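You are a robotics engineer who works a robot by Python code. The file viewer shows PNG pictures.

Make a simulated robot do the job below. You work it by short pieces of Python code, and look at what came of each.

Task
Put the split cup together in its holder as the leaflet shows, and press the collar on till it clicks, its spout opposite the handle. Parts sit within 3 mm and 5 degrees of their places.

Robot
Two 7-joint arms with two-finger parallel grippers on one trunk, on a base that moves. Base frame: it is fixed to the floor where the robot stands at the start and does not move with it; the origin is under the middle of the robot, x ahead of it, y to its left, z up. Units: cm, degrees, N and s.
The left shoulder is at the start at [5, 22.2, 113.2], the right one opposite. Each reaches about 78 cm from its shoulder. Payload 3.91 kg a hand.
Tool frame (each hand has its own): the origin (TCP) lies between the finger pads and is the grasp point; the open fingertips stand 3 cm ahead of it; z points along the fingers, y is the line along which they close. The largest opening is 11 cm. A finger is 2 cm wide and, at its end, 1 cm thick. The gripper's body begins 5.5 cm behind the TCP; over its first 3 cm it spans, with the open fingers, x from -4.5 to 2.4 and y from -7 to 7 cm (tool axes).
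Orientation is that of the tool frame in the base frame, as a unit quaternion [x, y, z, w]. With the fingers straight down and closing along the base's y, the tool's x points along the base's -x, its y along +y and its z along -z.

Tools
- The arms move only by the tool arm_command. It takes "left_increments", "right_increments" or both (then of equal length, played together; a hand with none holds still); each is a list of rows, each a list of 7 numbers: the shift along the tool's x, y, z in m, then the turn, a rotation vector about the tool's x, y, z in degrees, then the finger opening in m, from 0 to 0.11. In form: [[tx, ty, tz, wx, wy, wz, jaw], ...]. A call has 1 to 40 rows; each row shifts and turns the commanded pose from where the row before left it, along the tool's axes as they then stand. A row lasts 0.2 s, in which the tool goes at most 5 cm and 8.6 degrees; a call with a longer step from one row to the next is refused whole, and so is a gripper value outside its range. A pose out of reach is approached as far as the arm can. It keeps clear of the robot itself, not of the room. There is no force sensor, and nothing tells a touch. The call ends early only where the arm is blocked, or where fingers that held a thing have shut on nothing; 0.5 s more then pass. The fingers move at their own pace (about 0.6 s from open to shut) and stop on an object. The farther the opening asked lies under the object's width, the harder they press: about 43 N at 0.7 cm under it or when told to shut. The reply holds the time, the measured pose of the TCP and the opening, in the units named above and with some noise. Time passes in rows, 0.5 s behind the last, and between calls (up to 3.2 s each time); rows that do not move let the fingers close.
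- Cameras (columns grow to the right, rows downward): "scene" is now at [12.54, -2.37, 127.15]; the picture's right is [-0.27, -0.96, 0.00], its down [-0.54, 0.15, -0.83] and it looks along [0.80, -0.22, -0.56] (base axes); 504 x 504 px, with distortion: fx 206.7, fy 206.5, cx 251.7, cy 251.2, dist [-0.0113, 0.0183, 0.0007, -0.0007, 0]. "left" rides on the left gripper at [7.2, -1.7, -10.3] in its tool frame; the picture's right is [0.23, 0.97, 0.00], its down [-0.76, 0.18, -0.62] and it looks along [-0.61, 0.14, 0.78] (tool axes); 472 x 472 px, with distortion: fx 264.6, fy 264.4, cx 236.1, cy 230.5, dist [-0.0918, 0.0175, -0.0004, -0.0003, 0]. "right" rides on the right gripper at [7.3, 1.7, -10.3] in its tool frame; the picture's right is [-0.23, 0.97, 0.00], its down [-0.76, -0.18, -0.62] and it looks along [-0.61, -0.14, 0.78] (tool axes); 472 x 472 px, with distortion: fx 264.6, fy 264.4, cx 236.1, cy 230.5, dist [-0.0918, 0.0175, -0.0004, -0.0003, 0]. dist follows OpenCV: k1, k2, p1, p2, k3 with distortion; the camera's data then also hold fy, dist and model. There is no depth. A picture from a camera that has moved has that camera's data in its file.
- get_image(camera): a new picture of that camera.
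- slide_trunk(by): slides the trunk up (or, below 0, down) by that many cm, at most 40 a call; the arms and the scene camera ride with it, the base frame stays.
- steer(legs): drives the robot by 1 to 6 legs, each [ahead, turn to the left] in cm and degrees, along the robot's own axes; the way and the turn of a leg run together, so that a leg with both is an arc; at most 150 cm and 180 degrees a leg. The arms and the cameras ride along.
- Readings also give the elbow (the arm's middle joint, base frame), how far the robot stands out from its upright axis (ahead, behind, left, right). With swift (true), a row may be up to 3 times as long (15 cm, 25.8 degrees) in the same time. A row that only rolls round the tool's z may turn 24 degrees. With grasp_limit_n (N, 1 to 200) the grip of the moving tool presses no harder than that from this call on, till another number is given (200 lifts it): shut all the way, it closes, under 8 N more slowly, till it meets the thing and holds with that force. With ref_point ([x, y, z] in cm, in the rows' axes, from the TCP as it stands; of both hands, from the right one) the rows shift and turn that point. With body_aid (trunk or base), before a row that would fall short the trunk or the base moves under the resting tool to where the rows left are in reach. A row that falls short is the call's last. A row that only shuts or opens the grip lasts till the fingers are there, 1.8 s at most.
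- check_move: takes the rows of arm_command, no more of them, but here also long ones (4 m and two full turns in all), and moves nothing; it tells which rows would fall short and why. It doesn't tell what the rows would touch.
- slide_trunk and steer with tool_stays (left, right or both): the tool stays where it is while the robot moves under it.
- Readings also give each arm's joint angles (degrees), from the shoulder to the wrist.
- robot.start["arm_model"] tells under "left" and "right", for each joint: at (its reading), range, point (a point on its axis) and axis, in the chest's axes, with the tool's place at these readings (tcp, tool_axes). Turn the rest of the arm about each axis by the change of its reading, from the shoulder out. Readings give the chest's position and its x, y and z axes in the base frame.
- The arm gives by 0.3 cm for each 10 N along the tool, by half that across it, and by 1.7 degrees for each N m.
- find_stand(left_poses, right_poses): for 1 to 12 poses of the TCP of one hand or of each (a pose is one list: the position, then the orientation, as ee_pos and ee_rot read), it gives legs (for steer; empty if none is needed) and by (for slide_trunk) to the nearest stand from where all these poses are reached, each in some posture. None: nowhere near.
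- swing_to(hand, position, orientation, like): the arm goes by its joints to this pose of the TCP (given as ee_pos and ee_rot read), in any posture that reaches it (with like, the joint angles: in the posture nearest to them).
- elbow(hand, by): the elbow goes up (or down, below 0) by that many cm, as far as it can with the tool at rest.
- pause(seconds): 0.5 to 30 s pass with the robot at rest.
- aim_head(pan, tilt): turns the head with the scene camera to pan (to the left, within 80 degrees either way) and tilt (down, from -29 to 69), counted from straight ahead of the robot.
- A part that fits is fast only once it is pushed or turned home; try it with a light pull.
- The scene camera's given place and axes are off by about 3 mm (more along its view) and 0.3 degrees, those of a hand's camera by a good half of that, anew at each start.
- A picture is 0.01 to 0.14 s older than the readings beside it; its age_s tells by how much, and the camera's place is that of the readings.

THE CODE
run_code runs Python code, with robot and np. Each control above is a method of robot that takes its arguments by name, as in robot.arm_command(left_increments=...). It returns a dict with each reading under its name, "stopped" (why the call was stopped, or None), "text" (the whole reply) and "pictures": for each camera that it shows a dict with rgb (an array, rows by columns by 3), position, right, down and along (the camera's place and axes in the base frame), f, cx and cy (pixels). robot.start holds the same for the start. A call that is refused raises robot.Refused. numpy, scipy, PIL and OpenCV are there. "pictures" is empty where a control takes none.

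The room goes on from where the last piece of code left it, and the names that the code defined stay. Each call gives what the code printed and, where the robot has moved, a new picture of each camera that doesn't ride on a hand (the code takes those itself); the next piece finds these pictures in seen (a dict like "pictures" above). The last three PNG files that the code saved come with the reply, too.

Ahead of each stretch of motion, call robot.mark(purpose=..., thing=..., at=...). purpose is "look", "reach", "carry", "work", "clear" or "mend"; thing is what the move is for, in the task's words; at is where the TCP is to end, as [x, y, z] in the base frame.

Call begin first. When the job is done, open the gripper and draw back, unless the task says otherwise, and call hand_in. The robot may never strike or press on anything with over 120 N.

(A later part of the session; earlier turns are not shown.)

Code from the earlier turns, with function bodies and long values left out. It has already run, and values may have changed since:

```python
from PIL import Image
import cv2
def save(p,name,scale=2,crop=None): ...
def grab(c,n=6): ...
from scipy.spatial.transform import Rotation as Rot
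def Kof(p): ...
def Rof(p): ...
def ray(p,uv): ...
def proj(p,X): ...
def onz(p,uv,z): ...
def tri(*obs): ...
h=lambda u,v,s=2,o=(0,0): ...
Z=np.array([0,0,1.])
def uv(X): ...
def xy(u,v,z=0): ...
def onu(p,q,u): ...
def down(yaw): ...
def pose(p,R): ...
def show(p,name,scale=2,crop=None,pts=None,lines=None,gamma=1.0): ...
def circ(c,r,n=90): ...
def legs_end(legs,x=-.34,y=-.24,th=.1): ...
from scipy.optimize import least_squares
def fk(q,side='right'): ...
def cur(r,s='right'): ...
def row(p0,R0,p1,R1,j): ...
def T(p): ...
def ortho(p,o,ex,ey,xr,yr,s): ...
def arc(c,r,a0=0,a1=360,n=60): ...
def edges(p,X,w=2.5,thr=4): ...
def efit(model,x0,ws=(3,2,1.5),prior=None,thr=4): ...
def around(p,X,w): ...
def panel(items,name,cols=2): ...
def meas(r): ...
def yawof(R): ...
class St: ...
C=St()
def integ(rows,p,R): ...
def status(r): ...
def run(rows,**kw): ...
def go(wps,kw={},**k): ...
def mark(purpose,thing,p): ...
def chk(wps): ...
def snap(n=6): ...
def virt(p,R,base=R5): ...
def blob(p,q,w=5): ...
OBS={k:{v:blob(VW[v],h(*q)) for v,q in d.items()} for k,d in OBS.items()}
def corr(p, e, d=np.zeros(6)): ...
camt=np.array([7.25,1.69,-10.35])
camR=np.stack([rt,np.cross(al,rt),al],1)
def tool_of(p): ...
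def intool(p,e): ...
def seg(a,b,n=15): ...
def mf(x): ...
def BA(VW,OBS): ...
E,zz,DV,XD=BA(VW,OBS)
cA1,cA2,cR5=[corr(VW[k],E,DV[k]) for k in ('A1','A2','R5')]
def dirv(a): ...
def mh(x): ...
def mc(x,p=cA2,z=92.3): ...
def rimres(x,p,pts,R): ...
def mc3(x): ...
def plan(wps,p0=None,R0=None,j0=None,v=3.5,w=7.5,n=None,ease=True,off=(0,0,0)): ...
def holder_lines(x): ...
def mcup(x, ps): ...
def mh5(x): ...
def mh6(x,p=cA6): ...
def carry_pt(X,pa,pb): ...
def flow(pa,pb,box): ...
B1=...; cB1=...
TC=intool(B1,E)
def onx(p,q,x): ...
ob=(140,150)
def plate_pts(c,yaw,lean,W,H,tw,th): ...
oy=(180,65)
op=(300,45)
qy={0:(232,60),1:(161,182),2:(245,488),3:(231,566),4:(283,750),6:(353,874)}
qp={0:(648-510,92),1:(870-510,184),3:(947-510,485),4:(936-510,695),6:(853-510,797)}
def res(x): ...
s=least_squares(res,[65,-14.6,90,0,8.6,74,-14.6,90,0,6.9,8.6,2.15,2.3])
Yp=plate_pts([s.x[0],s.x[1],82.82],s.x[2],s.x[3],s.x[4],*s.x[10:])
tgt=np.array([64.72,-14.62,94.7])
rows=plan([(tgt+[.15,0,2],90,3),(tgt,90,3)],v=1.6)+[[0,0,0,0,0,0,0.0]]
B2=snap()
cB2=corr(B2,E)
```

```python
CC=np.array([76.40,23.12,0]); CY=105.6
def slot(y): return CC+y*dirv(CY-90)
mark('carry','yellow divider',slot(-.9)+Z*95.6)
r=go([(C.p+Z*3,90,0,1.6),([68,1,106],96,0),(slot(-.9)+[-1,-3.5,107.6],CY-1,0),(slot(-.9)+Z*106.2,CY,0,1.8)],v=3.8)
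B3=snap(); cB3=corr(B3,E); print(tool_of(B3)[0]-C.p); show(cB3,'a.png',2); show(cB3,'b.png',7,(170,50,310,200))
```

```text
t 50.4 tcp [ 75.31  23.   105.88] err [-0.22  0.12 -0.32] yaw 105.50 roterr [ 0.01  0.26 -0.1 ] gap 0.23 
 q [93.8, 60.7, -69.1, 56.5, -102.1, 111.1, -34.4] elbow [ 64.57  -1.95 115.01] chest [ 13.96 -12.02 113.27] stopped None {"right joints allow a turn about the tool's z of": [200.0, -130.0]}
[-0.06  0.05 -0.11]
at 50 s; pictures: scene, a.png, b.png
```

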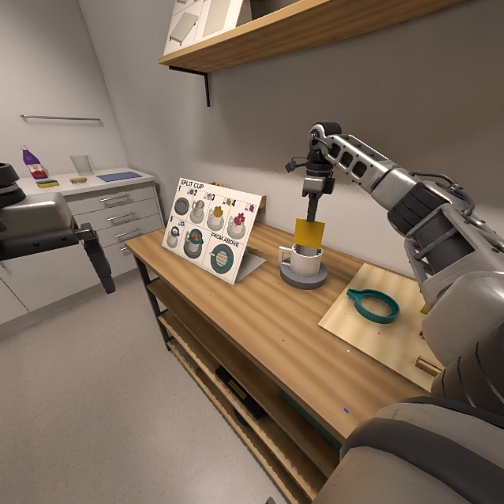

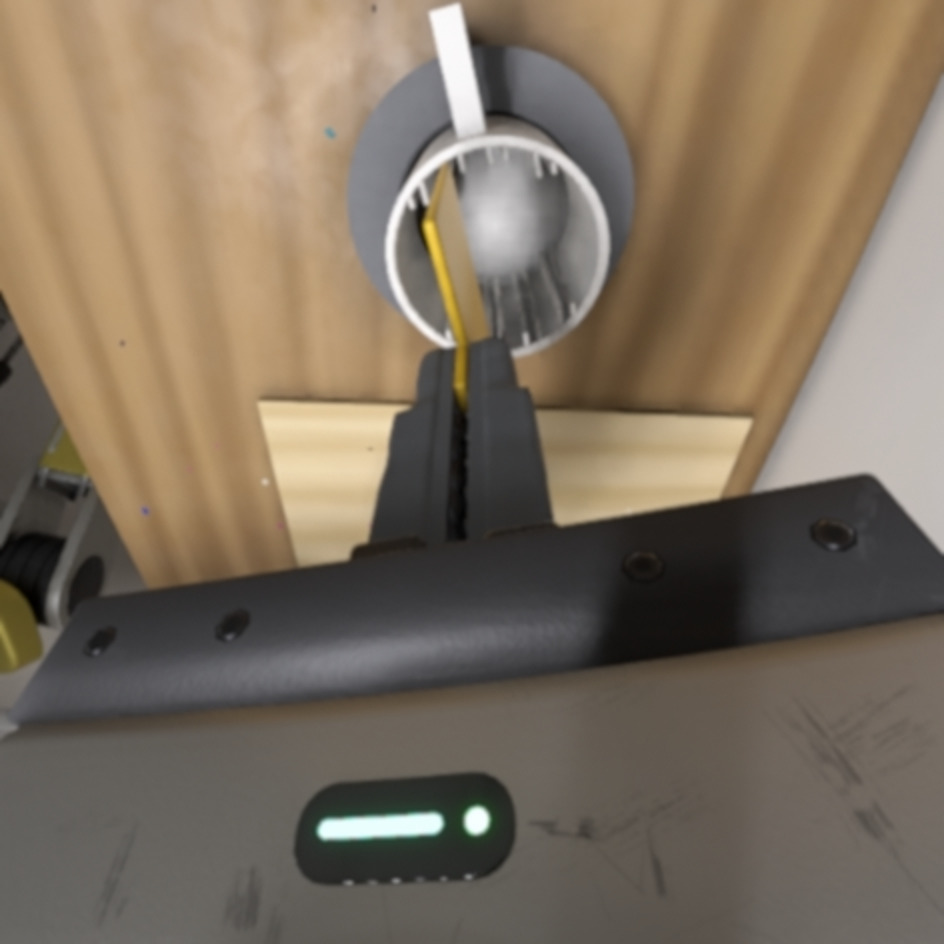

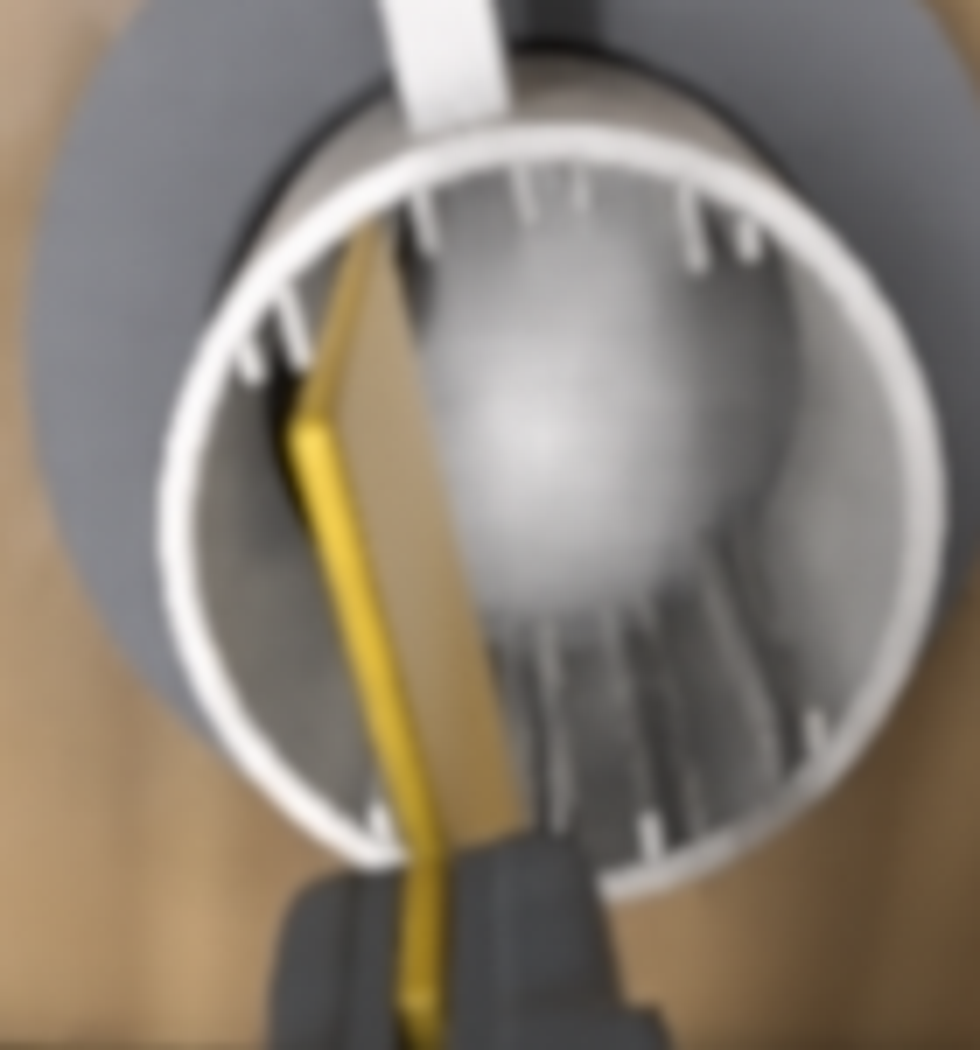

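```python
def atcmd(p):
    q=dict(p); P_,R_=p['cmd']; q['position']=P_+R_@camt; q['right'],q['down'],q['along']=(R_@camR).T; return corr(q,E)
def clipvis(p,X,vmax=166,u0=205,u1=262):
    q=proj(p,X); return X[~((q[:,1]>vmax)&(q[:,0]>u0)&(q[:,0]<u1))]
RM=4.68
def cupfit(p,x0,arcs,ws=(2,1.5,1.5),hand=(5.3,8.8)):
    def m(x):
        c=x[:3]; d=dirv(x[3]); n=dirv(x[3]+90); L=[]
        for a0,a1 in arcs:
            for s in (1,-1): L.append((p,arc(c,RM+s*x[4],CY+a0,CY+a1,int((a1-a0)/3))))
        b=c-Z*x[6]; L+=[(p,seg(b+hand[0]*d+s*x[5]*n,b+hand[1]*d+s*x[5]*n,25)) for s in (1,-1)]
        return L
    x=efit(m,x0,ws=ws,prior=lambda x:[(x[6]-1.6)*10]); return x,[X for _,X in m(x)]
def riminit(p,pts):
    return least_squares(lambda x:np.linalg.norm(onz(p,pts,x[2])-x,axis=1)-RM,[76.4,23.1,93]).x
k3=atcmd(B3); ob=(170,50)
c0=riminit(k3,np.array([h(*q,7,ob) for q in [(177,520),(540,142),(927,500),(300,815),(800,795)]])); print(c0)
xq,Lq=cupfit(k3,[*c0,CY,.2,.6,1.6],[(-165,8),(25,135)])
def platefit(p,W,x0=None,zb=11.9):
    # in tool axes: side face y at bottom (near, far), near edge x at bottom/top
    t=intool(p,E); return t
t3=intool(B3,E)
def ony(p,q,y): d=ray(p,q); return p['position']+d*np.asarray((y-p['position'][1])/d[...,1])[...,None]
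for nm,q,z in [('bot near',(372,214),11.95),('top near',(309,423),3.0),('tab top near',(416,993),.8)]: print(nm,onz(t3,h(*q,7,ob),z))
for pp in (t3,intool(B2,E)):
  for a,b,z in [([3.9,.15,11.95],[-3,.15,11.95],11.95),([4,-.15,3],[1.5,-.15,3],3)]:
    q,n,ok=edges(pp,seg(a,b,14),2); X=onz(pp,q,z); print(X[ok,1],np.polyfit(X[ok,0],X[ok,1],1).round(4).tolist())
def slotview(p,x,name,dz=.3,s=90,extra=[]):
    im=ortho(p,x[:3]-Z*dz,dirv(x[3]-90),dirv(x[3]),(-5.5,5.5),(-5.5,5.5),s); c=5.5*s
    for yy in (-2.7,-.9,.9,2.7):
        for t in (-.31,.31):
            for a,b in [(2,3),(-3,-2),(4.9,5.5),(-5.5,-4.9)]: cv2.line(im,(int(c+s*(yy+t)),int(c-s*a)),(int(c+s*(yy+t)),int(c-s*b)),(255,0,0),1)
    Image.fromarray(im).save(name)
slotview(k3,xq,'a.png'); show(k3,'b.png',5,(170,0,320,200),lines=Lq)
```

```text
[76.61 23.02 93.17]
fit [76.627, 23.026, 93.018, 105.834, 0.215, 0.62, 1.599] n 235 mad 0.119
bot near [ 4.32  0.01 11.95]
top near [ 4.31 -0.03  3.  ]
tab top near [ 1.03 -0.04  0.8 ]
[0.16 0.12 0.1  0.09 0.09 0.12 0.08 0.1  0.11 0.12 0.11 0.1  0.27] [-0.0081, 0.1258]
[-0.2  -0.2  -0.18 -0.18 -0.19 -0.18 -0.18 -0.18 -0.18 -0.18 -0.18 -0.18
 -0.16 -0.23] [-0.002, -0.1809]
[0.12 0.15 0.16 0.12 0.12 0.13 0.13 0.13 0.14 0.14 0.15 0.15 0.15 0.14] [-0.0025, 0.139]
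[-0.17 -0.17 -0.16 -0.16 -0.16 -0.15 -0.15 -0.16 -0.16 -0.15 -0.16 -0.15
 -0.17 -0.17] [-0.0028, -0.1518]
at 50 s; pictures: a.png, b.png
```

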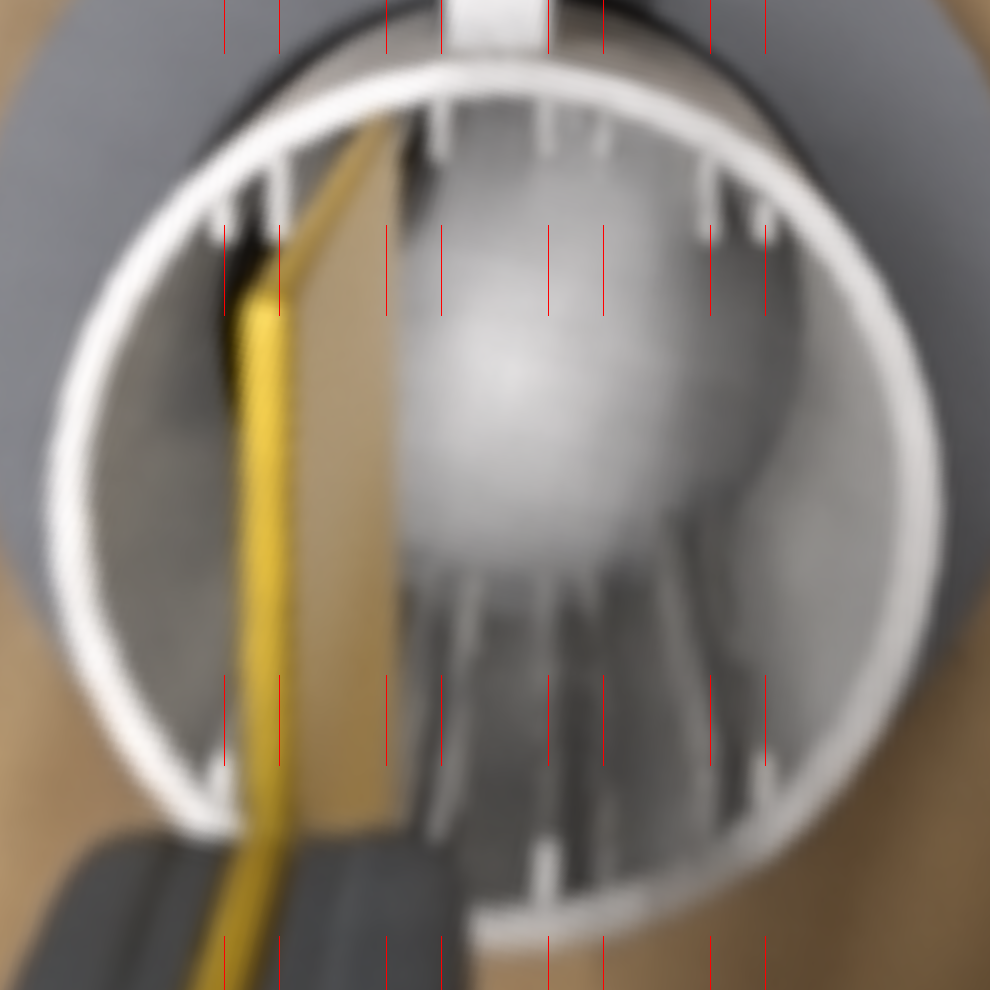

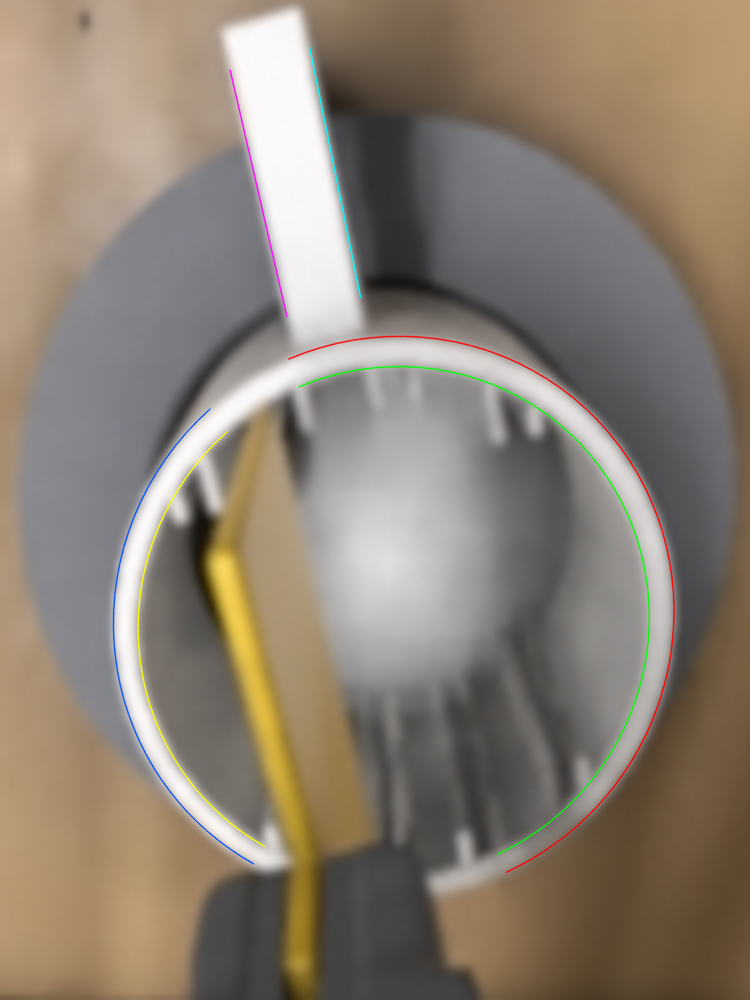

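```python
def slot_target(x,y,pl): return np.r_[x[:2],0]+(y-.02)*dirv(x[3]-90)-pl[0]*dirv(x[3])-pl[1]*dirv(x[3]-90)
pl=(0.03,-0.025)
tg=slot_target(xq,-.9,pl)
r=go([(tg+Z*105.35,105.75,0)],n=3)
B4=snap(); k4=atcmd(B4); print(tool_of(B4)[0]-C.p)
xq,Lq=cupfit(k4,xq,[(-165,8),(25,135)],ws=(2.5,2,1.5))
tg=slot_target(xq,-.9,pl); print('resid in tool xy',(C.R.T@(tg-C.p))[:2])
slotview(k4,xq,'a.png')
```

```text
t 51.2 tcp [ 75.58  22.65 105.31] err [-0.2  -0.1  -0.04] yaw 105.50 roterr [-0.09  0.31 -0.25] gap 0.23 
 q [92.9, 61.5, -69.1, 57.1, -101.8, 110.4, -34.6] elbow [ 64.85  -2.38 114.87] chest [ 13.96 -12.02 113.27] stopped None {"right joints allow a turn about the tool's z of": [200.0, -130.0]}
[ 0.09 -0.26  0.05]
fit [76.607, 23.224, 92.823, 105.962, 0.214, 0.619, 1.599] n 233 mad 0.108
resid in tool xy [0.19 0.03]
at 51 s; pictures: scene, a.png
```

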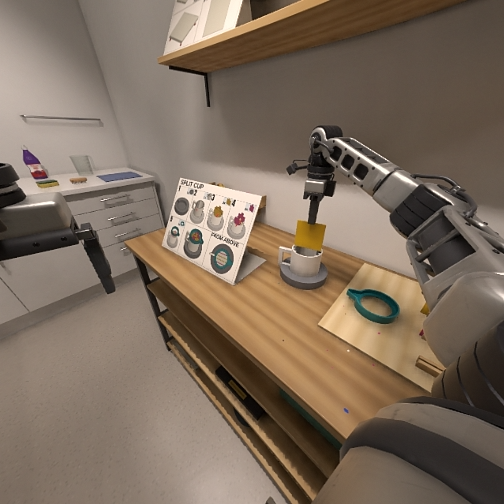

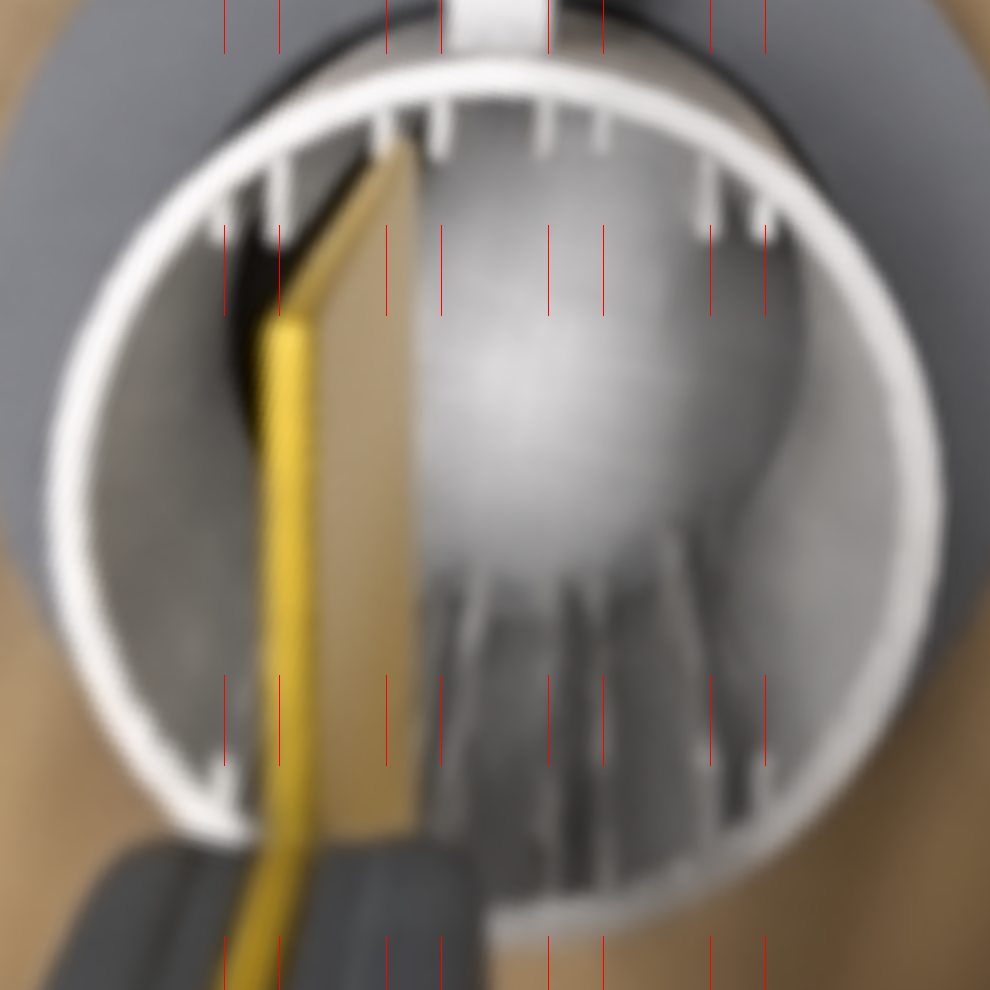

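```python
def look(y,arcs=[(-165,8),(25,135)],name='a.png',zb=11.95):
    global xq,kk,BB
    BB=snap(); kk=atcmd(BB); print('camtool-cmd',tool_of(BB)[0]-C.p)
    xq,Lq=cupfit(kk,xq,arcs,ws=(2.5,2,1.5))
    tg=slot_target(xq,y,pl); print('resid in tool xy',(C.R.T@(tg+Z*C.p[2]-C.p))[:2],'yaw',round(xq[3]-yawof(C.R),2),'bottom over rim',round(C.p[2]-zb-xq[2],2))
    slotview(kk,xq,name); return tg
r=go([(tg+Z*105.0,105.85,0)],n=2)
tg=look(-.9)
```

```text
t 52.0 tcp [ 75.76  22.98 105.06] err [0.01 0.03 0.06] yaw 105.50 roterr [ 0.01  0.26 -0.35] gap 0.23 
 q [92.7, 61.0, -69.2, 56.3, -101.9, 109.8, -34.9] elbow [ 64.51  -1.91 114.5 ] chest [ 13.95 -12.02 113.27] stopped None {"right joints allow a turn about the tool's z of": [200.0, -130.0]}
camtool-cmd [ 0.03 -0.18  0.24]
fit [76.465, 23.147, 92.753, 106.075, 0.212, 0.62, 1.599] n 232 mad 0.111
resid in tool xy [-0.04 -0.16] yaw 0.22 bottom over rim 0.3
at 52 s; pictures: scene, a.png
```

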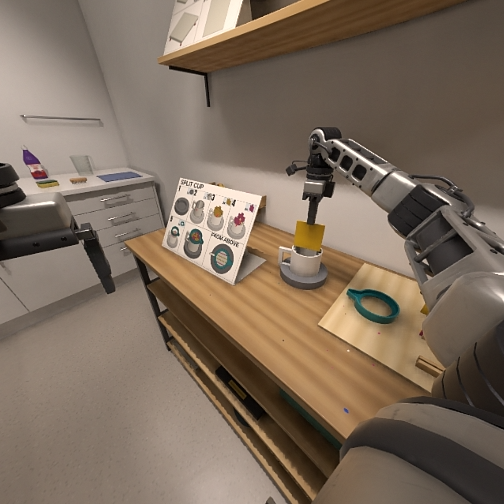

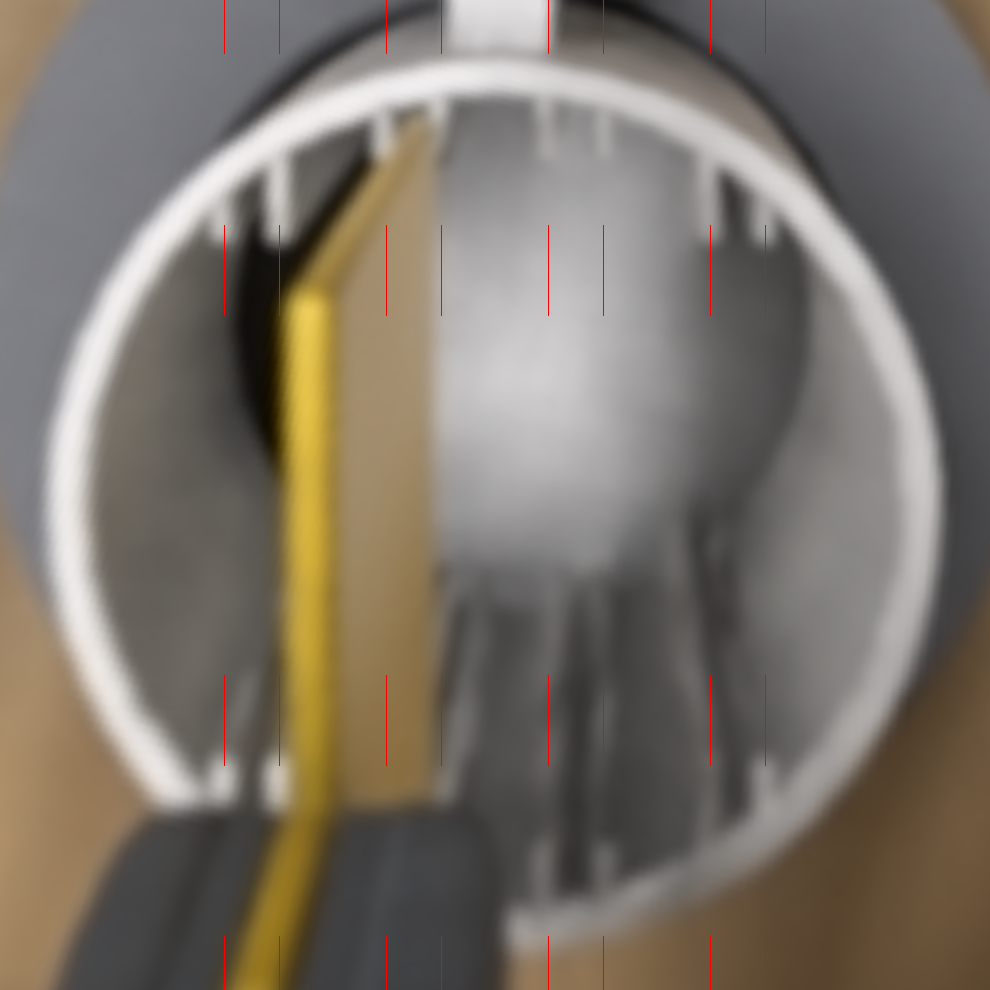

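```python
t2=C.p+.85*(tg+Z*C.p[2]-C.p)
r=go([(t2-Z*.25,106,0,.25),(t2-Z*1.1,106,0,.4)],ease=False)
tg=look(-.9); print('slip',flow(B4,BB,(205,100,232,150)))
```

```text
t 53.1 tcp [ 75.58  22.78 104.05] err [-0.05 -0.11  0.15] yaw 105.82 roterr [ 0.11  0.2  -0.18] gap 0.23 
 q [90.8, 62.2, -69.2, 58.3, -101.2, 108.4, -34.5] elbow [ 65.08  -2.53 114.16] chest [ 13.95 -12.01 113.27] stopped None {"right joints allow a turn about the tool's z of": [200.0, -130.0]}
camtool-cmd [ 0.07 -0.2   0.  ]
fit [76.464, 23.255, 92.837, 105.771, 0.207, 0.616, 1.6] n 231 mad 0.194
resid in tool xy [0.1  0.01] yaw -0.23 bottom over rim -0.89
slip [0.41 4.07]
at 53 s; pictures: scene, a.png
```

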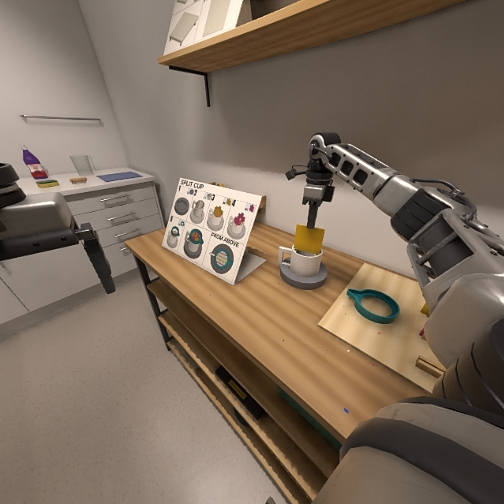

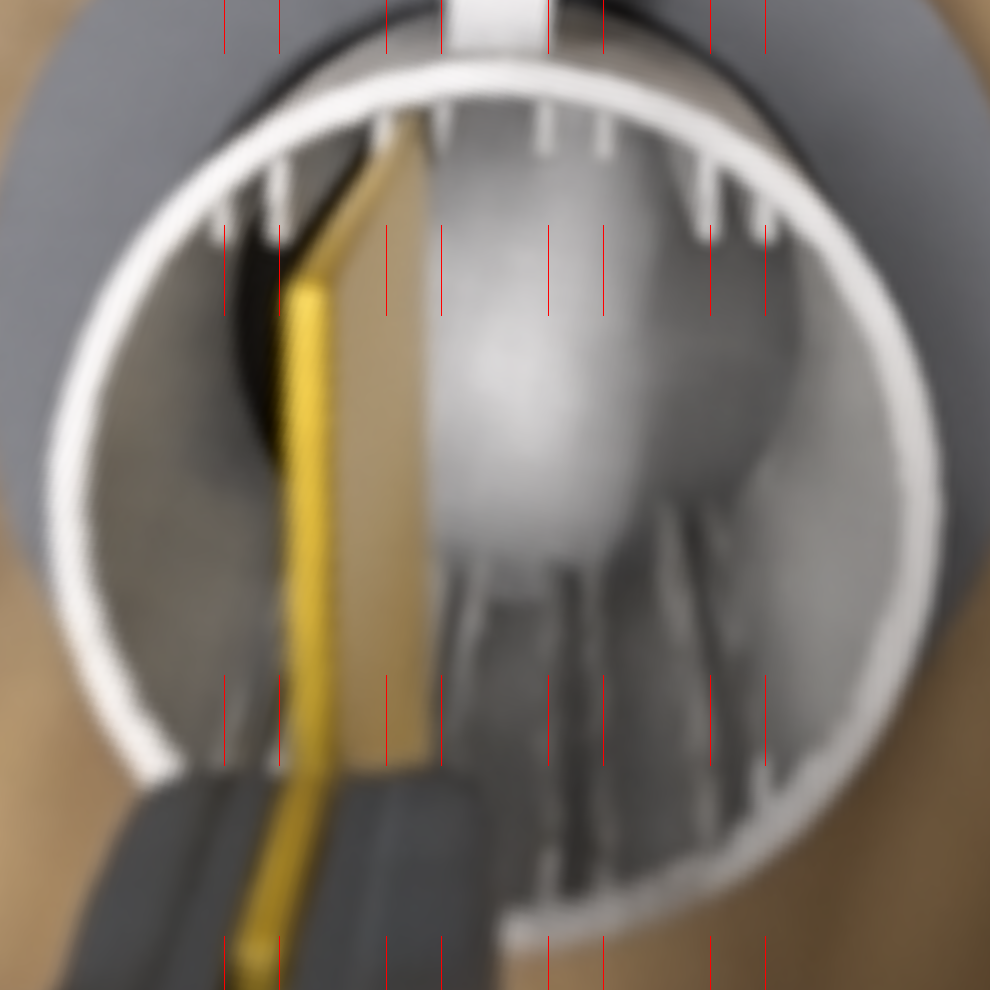

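```python
panel([dict(p=p,scale=7,crop=(200,70,265,210)) for p in (B4,BB)],'a.png')
```

```text
at 53 s; pictures: a.png
```

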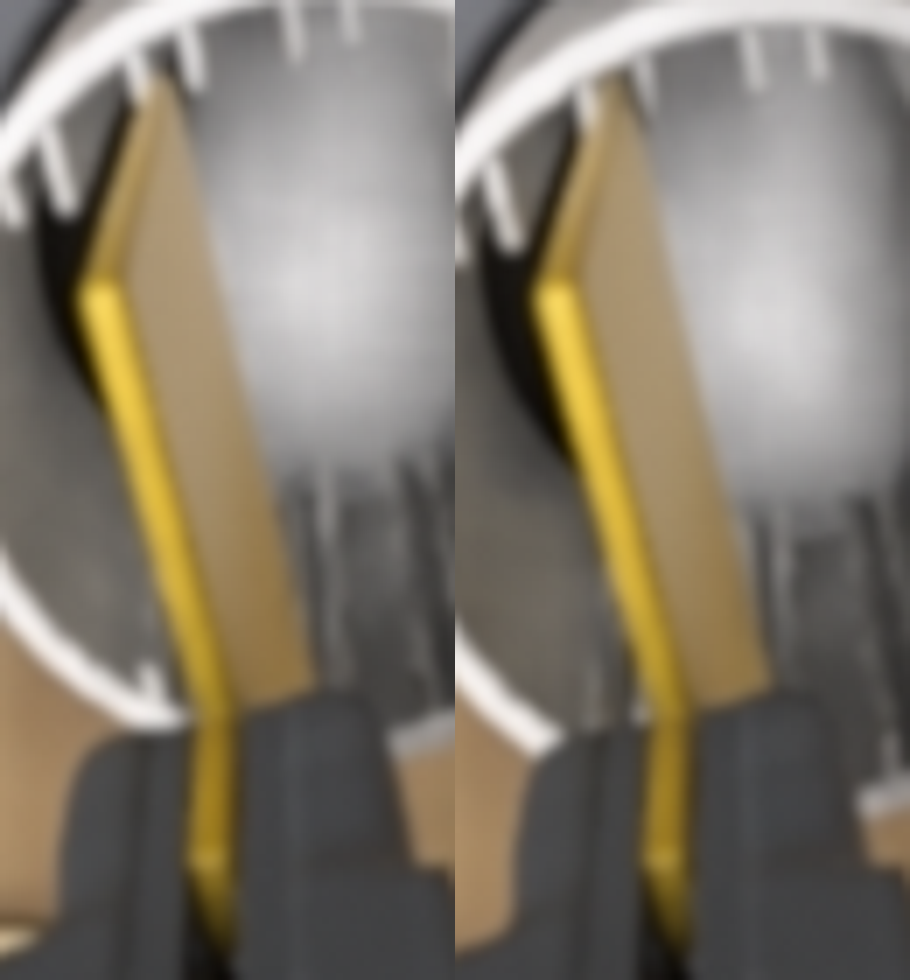

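```python
r=go([([C.p[0]-.02,C.p[1]+.03,95.75],105.85,0)],v=.8)
show(snap(),'b.png',2)
BB=snap(); kk=atcmd(BB)
xq,Lq=cupfit(kk,xq,[(-125,8),(25,85)],ws=(6,4,2.5,1.5),hand=(5.2,7.5)); slotview(kk,xq,'a.png')
```

```text
t 55.7 tcp [75.66 22.8  95.78] err [ 0.04 -0.11  0.03] yaw 105.82 roterr [ 0.07  0.36 -0.03] gap 0.23 
 q [79.9, 64.8, -70.1, 61.8, -98.6, 97.4, -33.1] elbow [ 65.3   -3.99 111.46] chest [ 13.95 -12.02 113.27] stopped None {"right joints allow a turn about the tool's z of": [200.0, -140.0]}
fit [76.41, 23.312, 92.734, 105.841, 0.199, 0.607, 1.599] n 176 mad 0.114
at 56 s; pictures: scene, b.png, a.png
```

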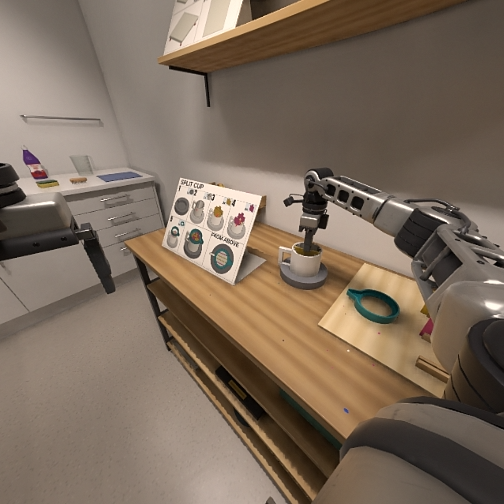

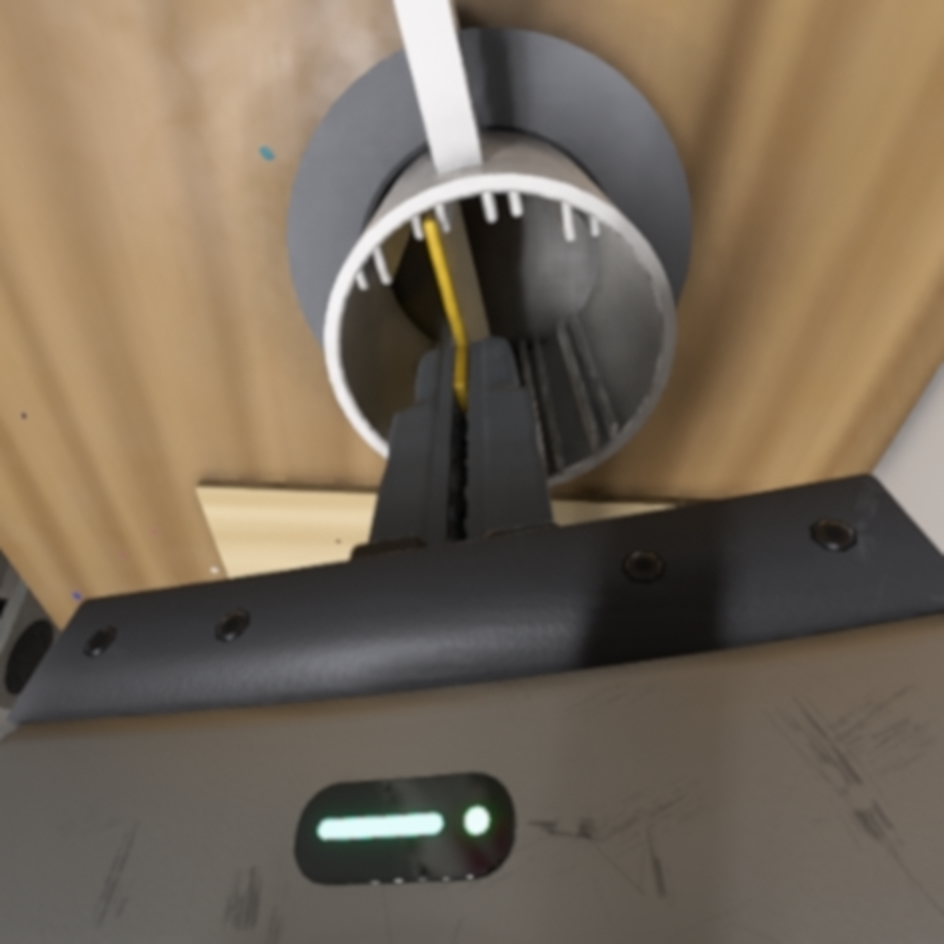

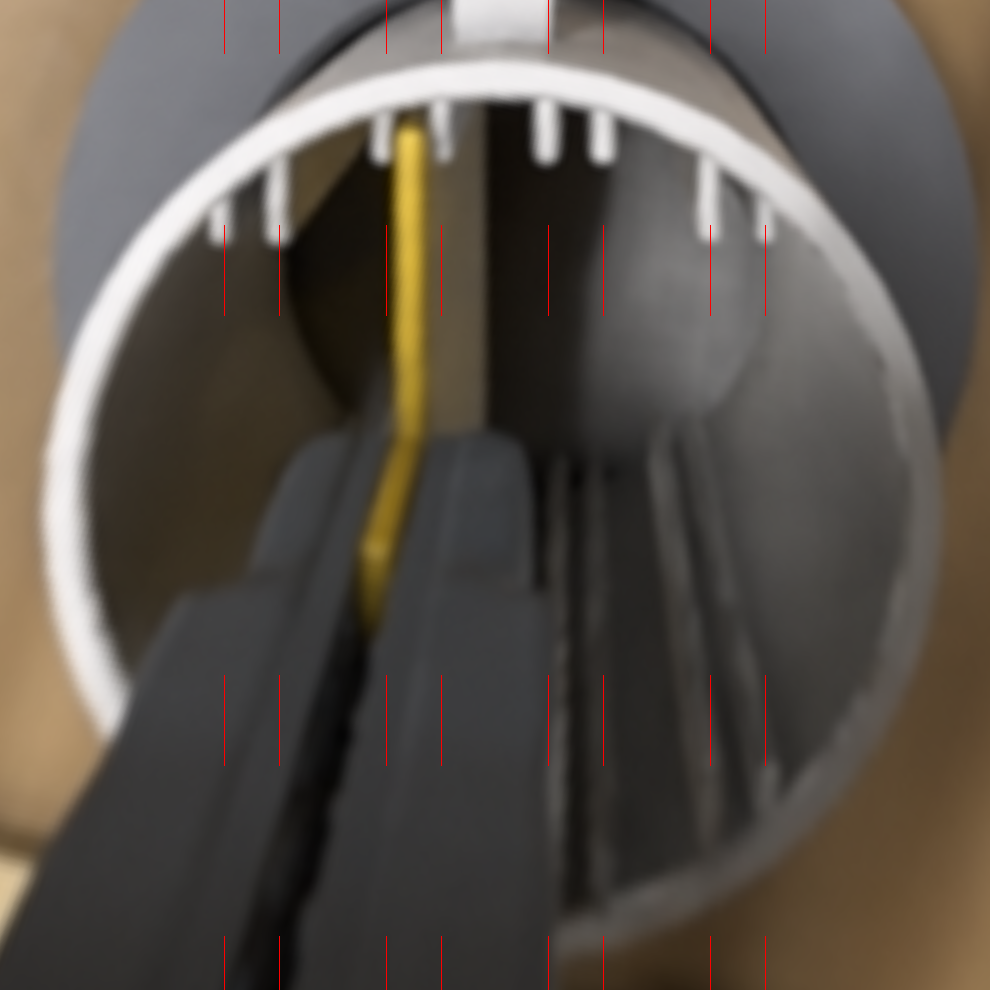

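```python
t0=C.r['time_s']
rows=plan([(C.p-Z*.45,C.R,0)],n=2)
r=run(rows+[[0,0,0,0,0,0,0.009]]); print(r['time_s']-t0)
B6=snap(); kk=atcmd(B6)
xq,Lq=cupfit(kk,xq,[(-125,8),(25,85)],ws=(4,2.5,1.5),hand=(5.2,7.5))
panel([dict(p=p,scale=7,crop=(195,85,270,215)) for p in (BB,B6)],'a.png')
```

```text
t 56.6 tcp [75.65 22.79 95.28] err [ 0.04 -0.13 -0.02] yaw 105.82 roterr [ 0.27  0.24 -0.03] gap 0.84 
 q [79.4, 64.7, -70.2, 61.9, -98.6, 96.8, -33.0] elbow [ 65.23  -3.92 110.92] chest [ 13.95 -12.01 113.27] stopped None {"right joints allow a turn about the tool's z of": [200.0, -140.0]}
0.8999999999999986
fit [76.441, 23.239, 92.728, 105.839, 0.199, 0.605, 1.599] n 174 mad 0.113
at 57 s; pictures: scene, a.png
```

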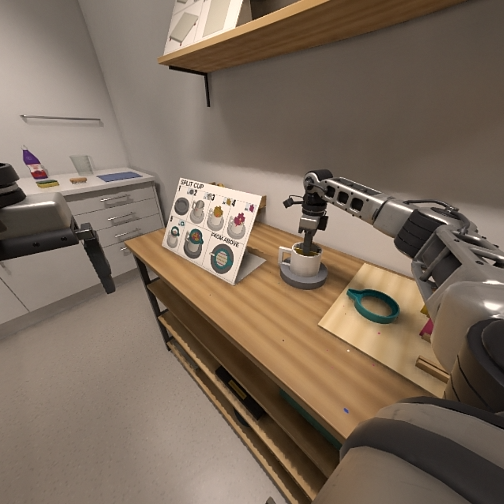

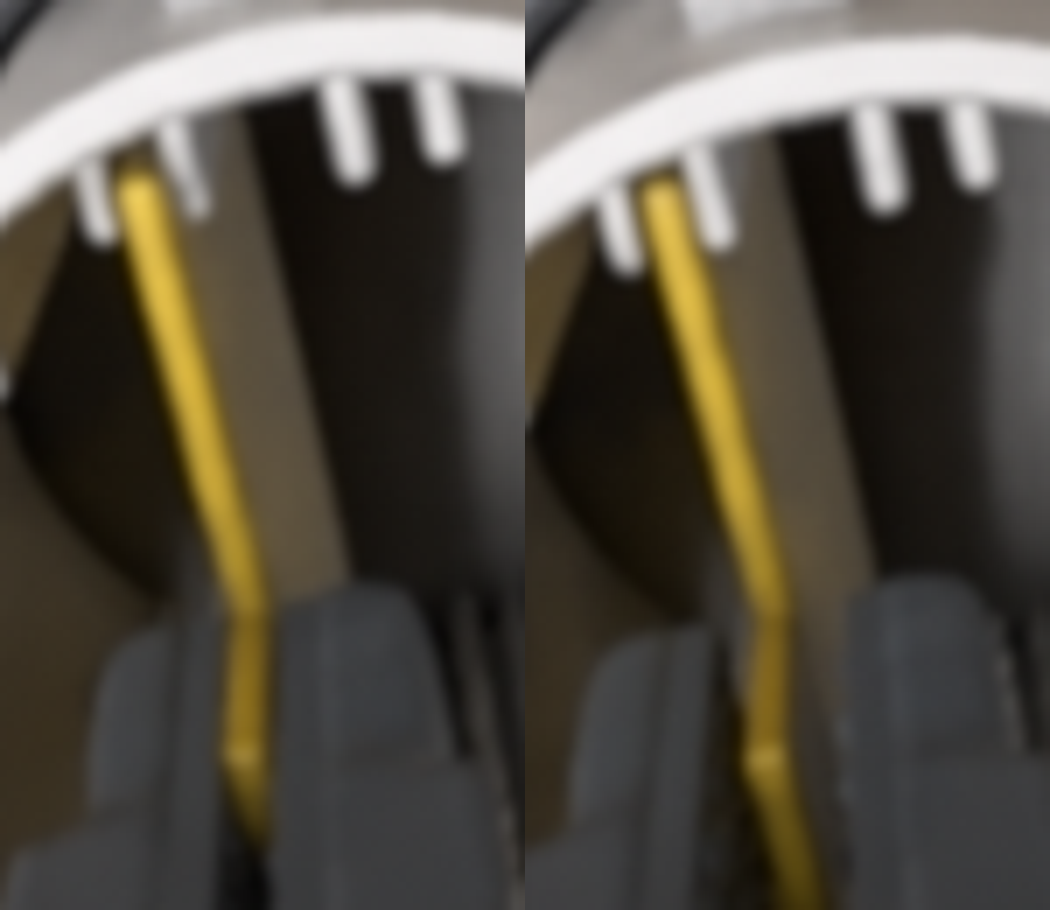

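```python
def leave_to(pre,thing):
    mark('reach',thing,np.array(pre)-Z*3.8)
    mid=(C.p+np.array(pre))/2; mid[2]=101
    return go([(C.p+Z*3,C.R,C.j,1.2),(mid,97,3),(pre,90,3,3.2)],v=4)
r=leave_to([82.7,-14.65,98.5],'second yellow divider')
D1=snap(); k=atcmd(D1); print(tool_of(D1)[0]-C.p)
def plate_edge_fit(p,u0,W,v0=-14.65):
    H,tw,th=8.95,2.15,2.19
    def m(x):
        Pp=plate_pts([x[0],x[1],x[4]],x[2],x[3],W,H,tw,th); n=dirv(x[2]-90)*.15; f=lambda a,b,s,t0=.15,t1=.85:(p,seg(Pp[a]+(Pp[b]-Pp[a])*t0+s*n,Pp[a]+(Pp[b]-Pp[a])*t1+s*n))
        return [f(0,1,-1),f(1,2,-1),f(3,4,-1),f(5,6,-1,.4),f(6,7,1)]
    return m
Pp=plate_pts([82.75,-14.65,82.82],90,-1.1,8.56,8.95,2.15,2.19)
show(k,'a.png',2,lines=[Pp]); show(k,'b.png',6,(180,65,280,220),gamma=.7)
```

```text
t 60.5 tcp [ 82.67 -14.59  98.61] err [-0.03  0.06  0.11] yaw 89.97 roterr [ 0.25 -0.05 -0.03] gap 3.04 
 q [83.2, 122.0, -80.6, 84.1, -86.8, 93.9, -50.3] elbow [ 59.11 -31.51 115.51] chest [ 13.98 -11.91 113.57] stopped None {"right joints allow a turn about the tool's z of": [220.0, -120.0]}
[-0.06 -0.09  0.16]
at 61 s; pictures: scene, a.png, b.png
```

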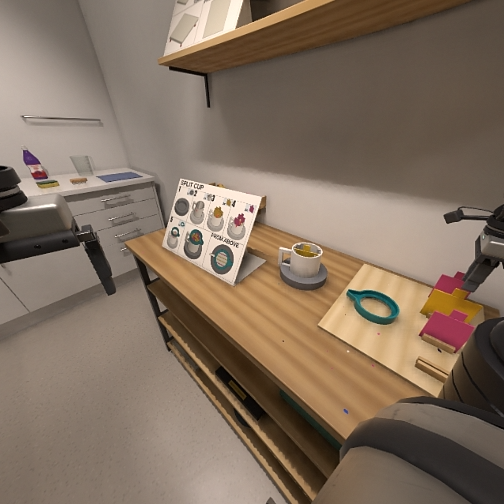

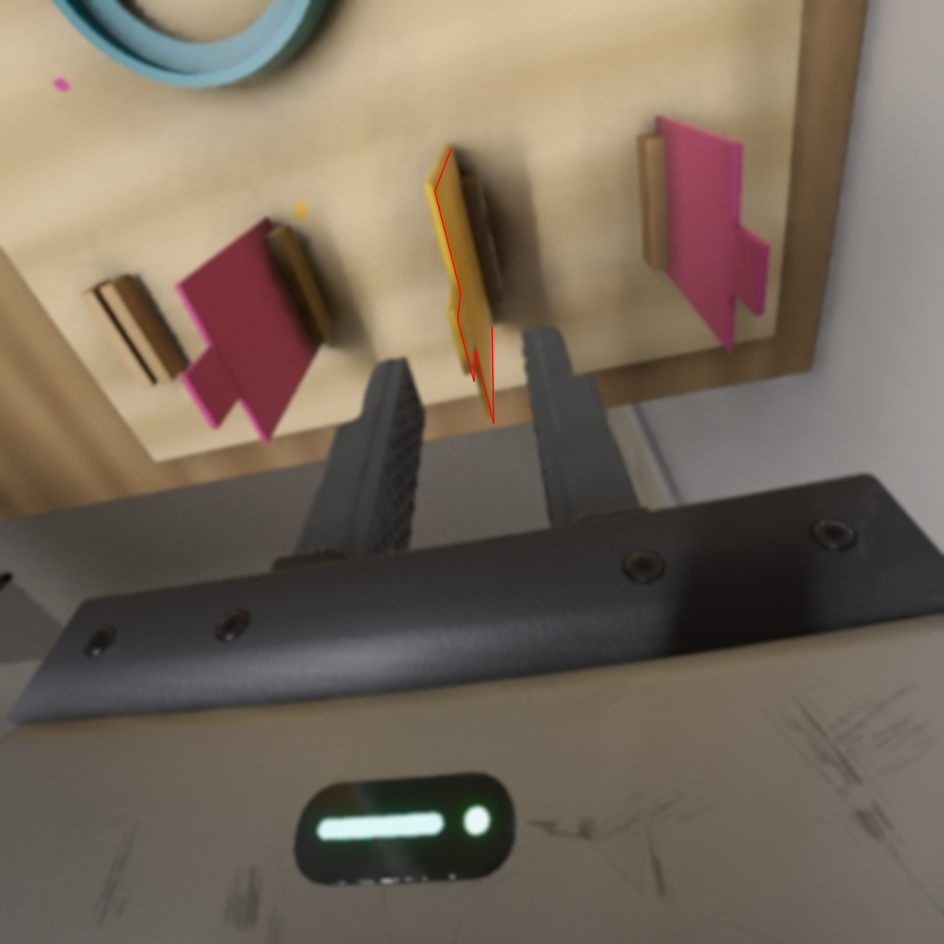

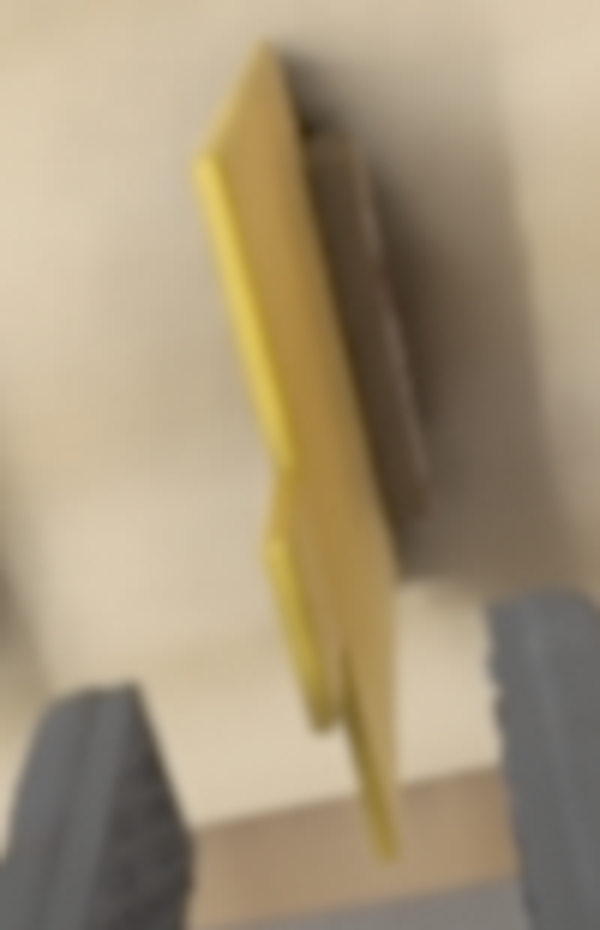

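```python
def pfit(p,qs,W,u0):
    f=lambda x:plate_pts([x[0],x[1],x[2]],x[3],x[4],W,8.95,2.15,2.19)
    s=least_squares(lambda x:np.concatenate([proj(p,f(x)[i])-q for i,q in qs.items()]),[u0,-14.65,82.8,90,-1]); print('plate',s.x,'res',np.abs(s.fun).max().round(2)); return s.x
xy2=pfit(k,{i:h(*q,6,(180,65)) for i,q in {0:(265,42),1:(206,160),2:(286,467),3:(276,541),4:(324,733),6:(388,860)}.items()},8.56,82.7)
xp1=pfit(k,{0:h(268,218),1:h(179,286),3:h(184,376),4:h(217,430),6:h(268,443)},6.83,73.7)
xp2=pfit(k,{0:h(658,116),1:h(739,143),3:h(765,243),4:h(761,316),6:h(730,350)},6.83,91.7)
def grip(x):
    tgt=np.array([x[0]-.03,x[1],x[2]+11.95])
    return run(plan([(tgt,90,3)],v=1.6)+[[0,0,0,0,0,0,0.0]])
r=grip(xy2)
CC=np.array([76.47,23.15,0]); CY=105.85
if .1<r['right_finger_gap']<.4:
    mark('carry','second yellow divider',slot(.9)+Z*95.3)
    r=go([(C.p+Z*3,90,0,1.6),([81,1,106.5],96,0),(slot(.9)+[.9,-3.5,107.8],CY-1,0),(slot(.9)+Z*105.6,CY,0,1.3)],v=3.8)
    xq[:3]=[76.47,23.15,92.85]
    BB=snap(); show(BB,'b.png',7,(150,50,290,200))
```

```text
plate [ 82.66 -14.44  82.63  90.05  -1.33] res 0.58
plate [ 73.61 -14.58  82.57  90.21  -1.85] res 0.58
plate [ 91.73 -14.4   82.62  90.38  -0.95] res 0.91
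t 63.2 tcp [ 82.7  -14.42  94.58] err [0.07 0.02 0.  ] yaw 89.97 roterr [ 0.02 -0.16 -0.03] gap 0.24 
 q [83.7, 121.9, -88.2, 85.1, -86.5, 86.6, -49.8] elbow [ 59.09 -31.24 115.4 ] chest [ 13.97 -11.91 113.57] stopped None {"right joints allow a turn about the tool's z of": [220.0, -120.0]}
t 67.2 tcp [ 77.37  23.3  105.7 ] err [ 0.03 -0.09  0.1 ] yaw 105.58 roterr [ 0.1  -0.06 -0.27] gap 0.25 
 q [94.8, 58.1, -69.4, 48.9, -104.9, 110.0, -39.9] elbow [ 63.98  -0.71 115.44] chest [ 14.04 -11.76 113.15] stopped None {"right joints allow a turn about the tool's z of": [210.0, -130.0]}
at 67 s; pictures: scene, b.png
```

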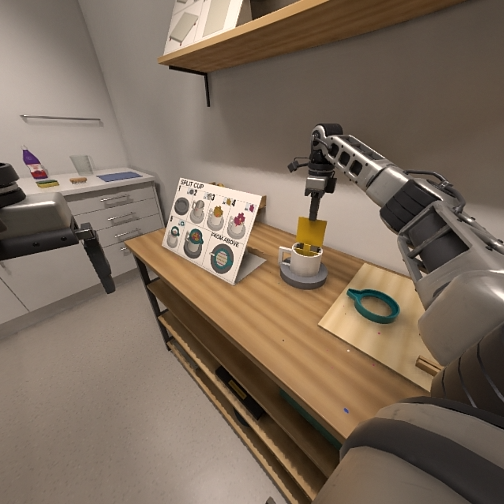

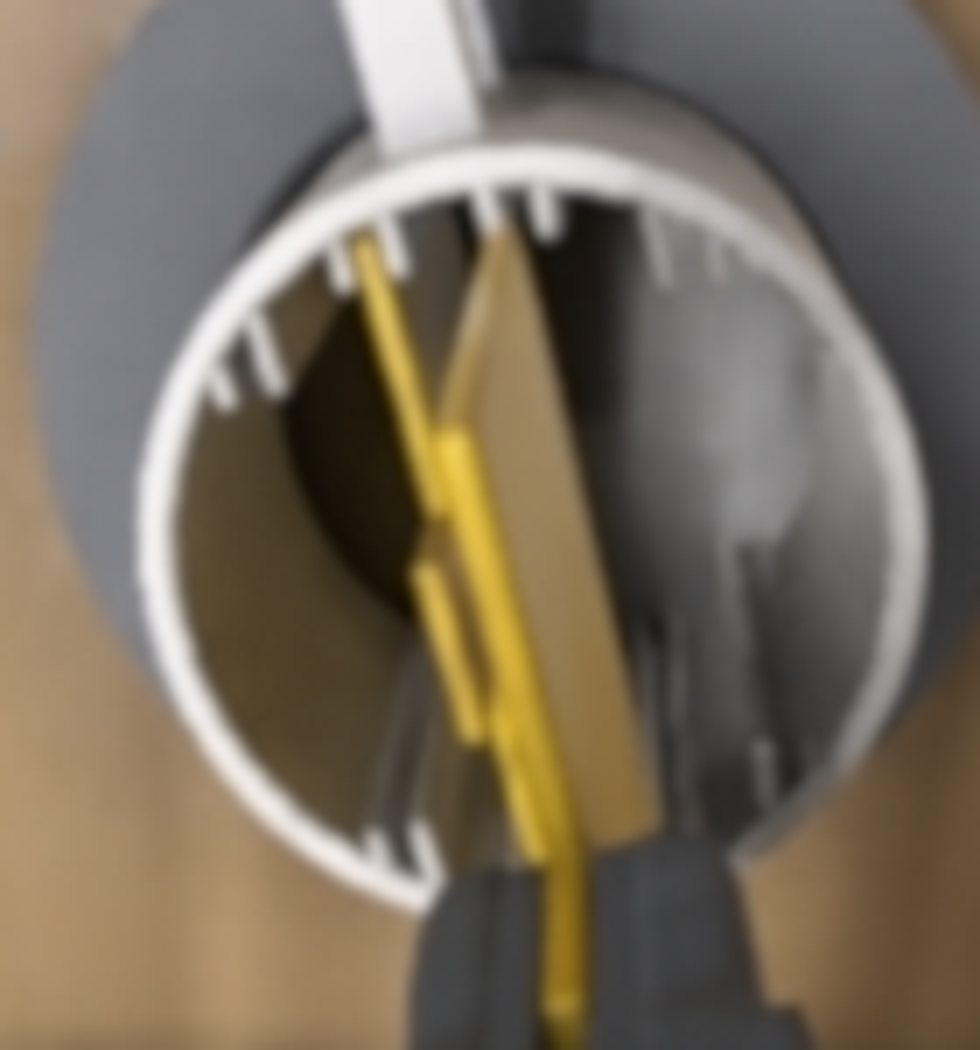

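```python
def inhand(p,bot,top,tab,W,ob=(150,50)):
    t=intool(p,E)
    for nm,q,z in [('bot near',bot,11.95),('top near',top,3.0),('tab top near',tab,.8)]: print(nm,onz(t,h(*q,7,ob),z))
    for a,b,z in [([W/2-.5,.13,11.95],[-2.5,.13,11.95],11.95)]:
        q,n,ok=edges(t,seg(a,b,14),2); X=onz(t,q,z); print(X[ok,1],np.polyfit(X[ok,0],X[ok,1],1).round(4).tolist())
    pl=(onz(t,h(*bot,7,ob),11.95)[0]-W/2,np.median(X[ok,1])-.14); print('pl',pl); return pl
pl=inhand(BB,(508,218),(451,428),(563,996),8.56)
tg=look(.9,arcs=[(-145,-25),(0,150)])
```

```text
bot near [ 4.29 -0.04 11.95]
top near [ 4.27 -0.03  3.  ]
tab top near [ 1.  -0.   0.8]
[0.06 0.08 0.07 0.07 0.06 0.06 0.06 0.06 0.06 0.06 0.05 0.01 0.24 0.17] [-0.0119, 0.0856]
pl (np.float64(0.008466789696554677), np.float64(-0.07841925341292677))
camtool-cmd [ 0.11 -0.22  0.19]
fit [76.466, 23.253, 92.695, 106.35, 0.213, 0.6, 1.588] n 224 mad 0.195
resid in tool xy [0.1  0.08] yaw 0.5 bottom over rim 0.95
at 67 s; pictures: a.png
```

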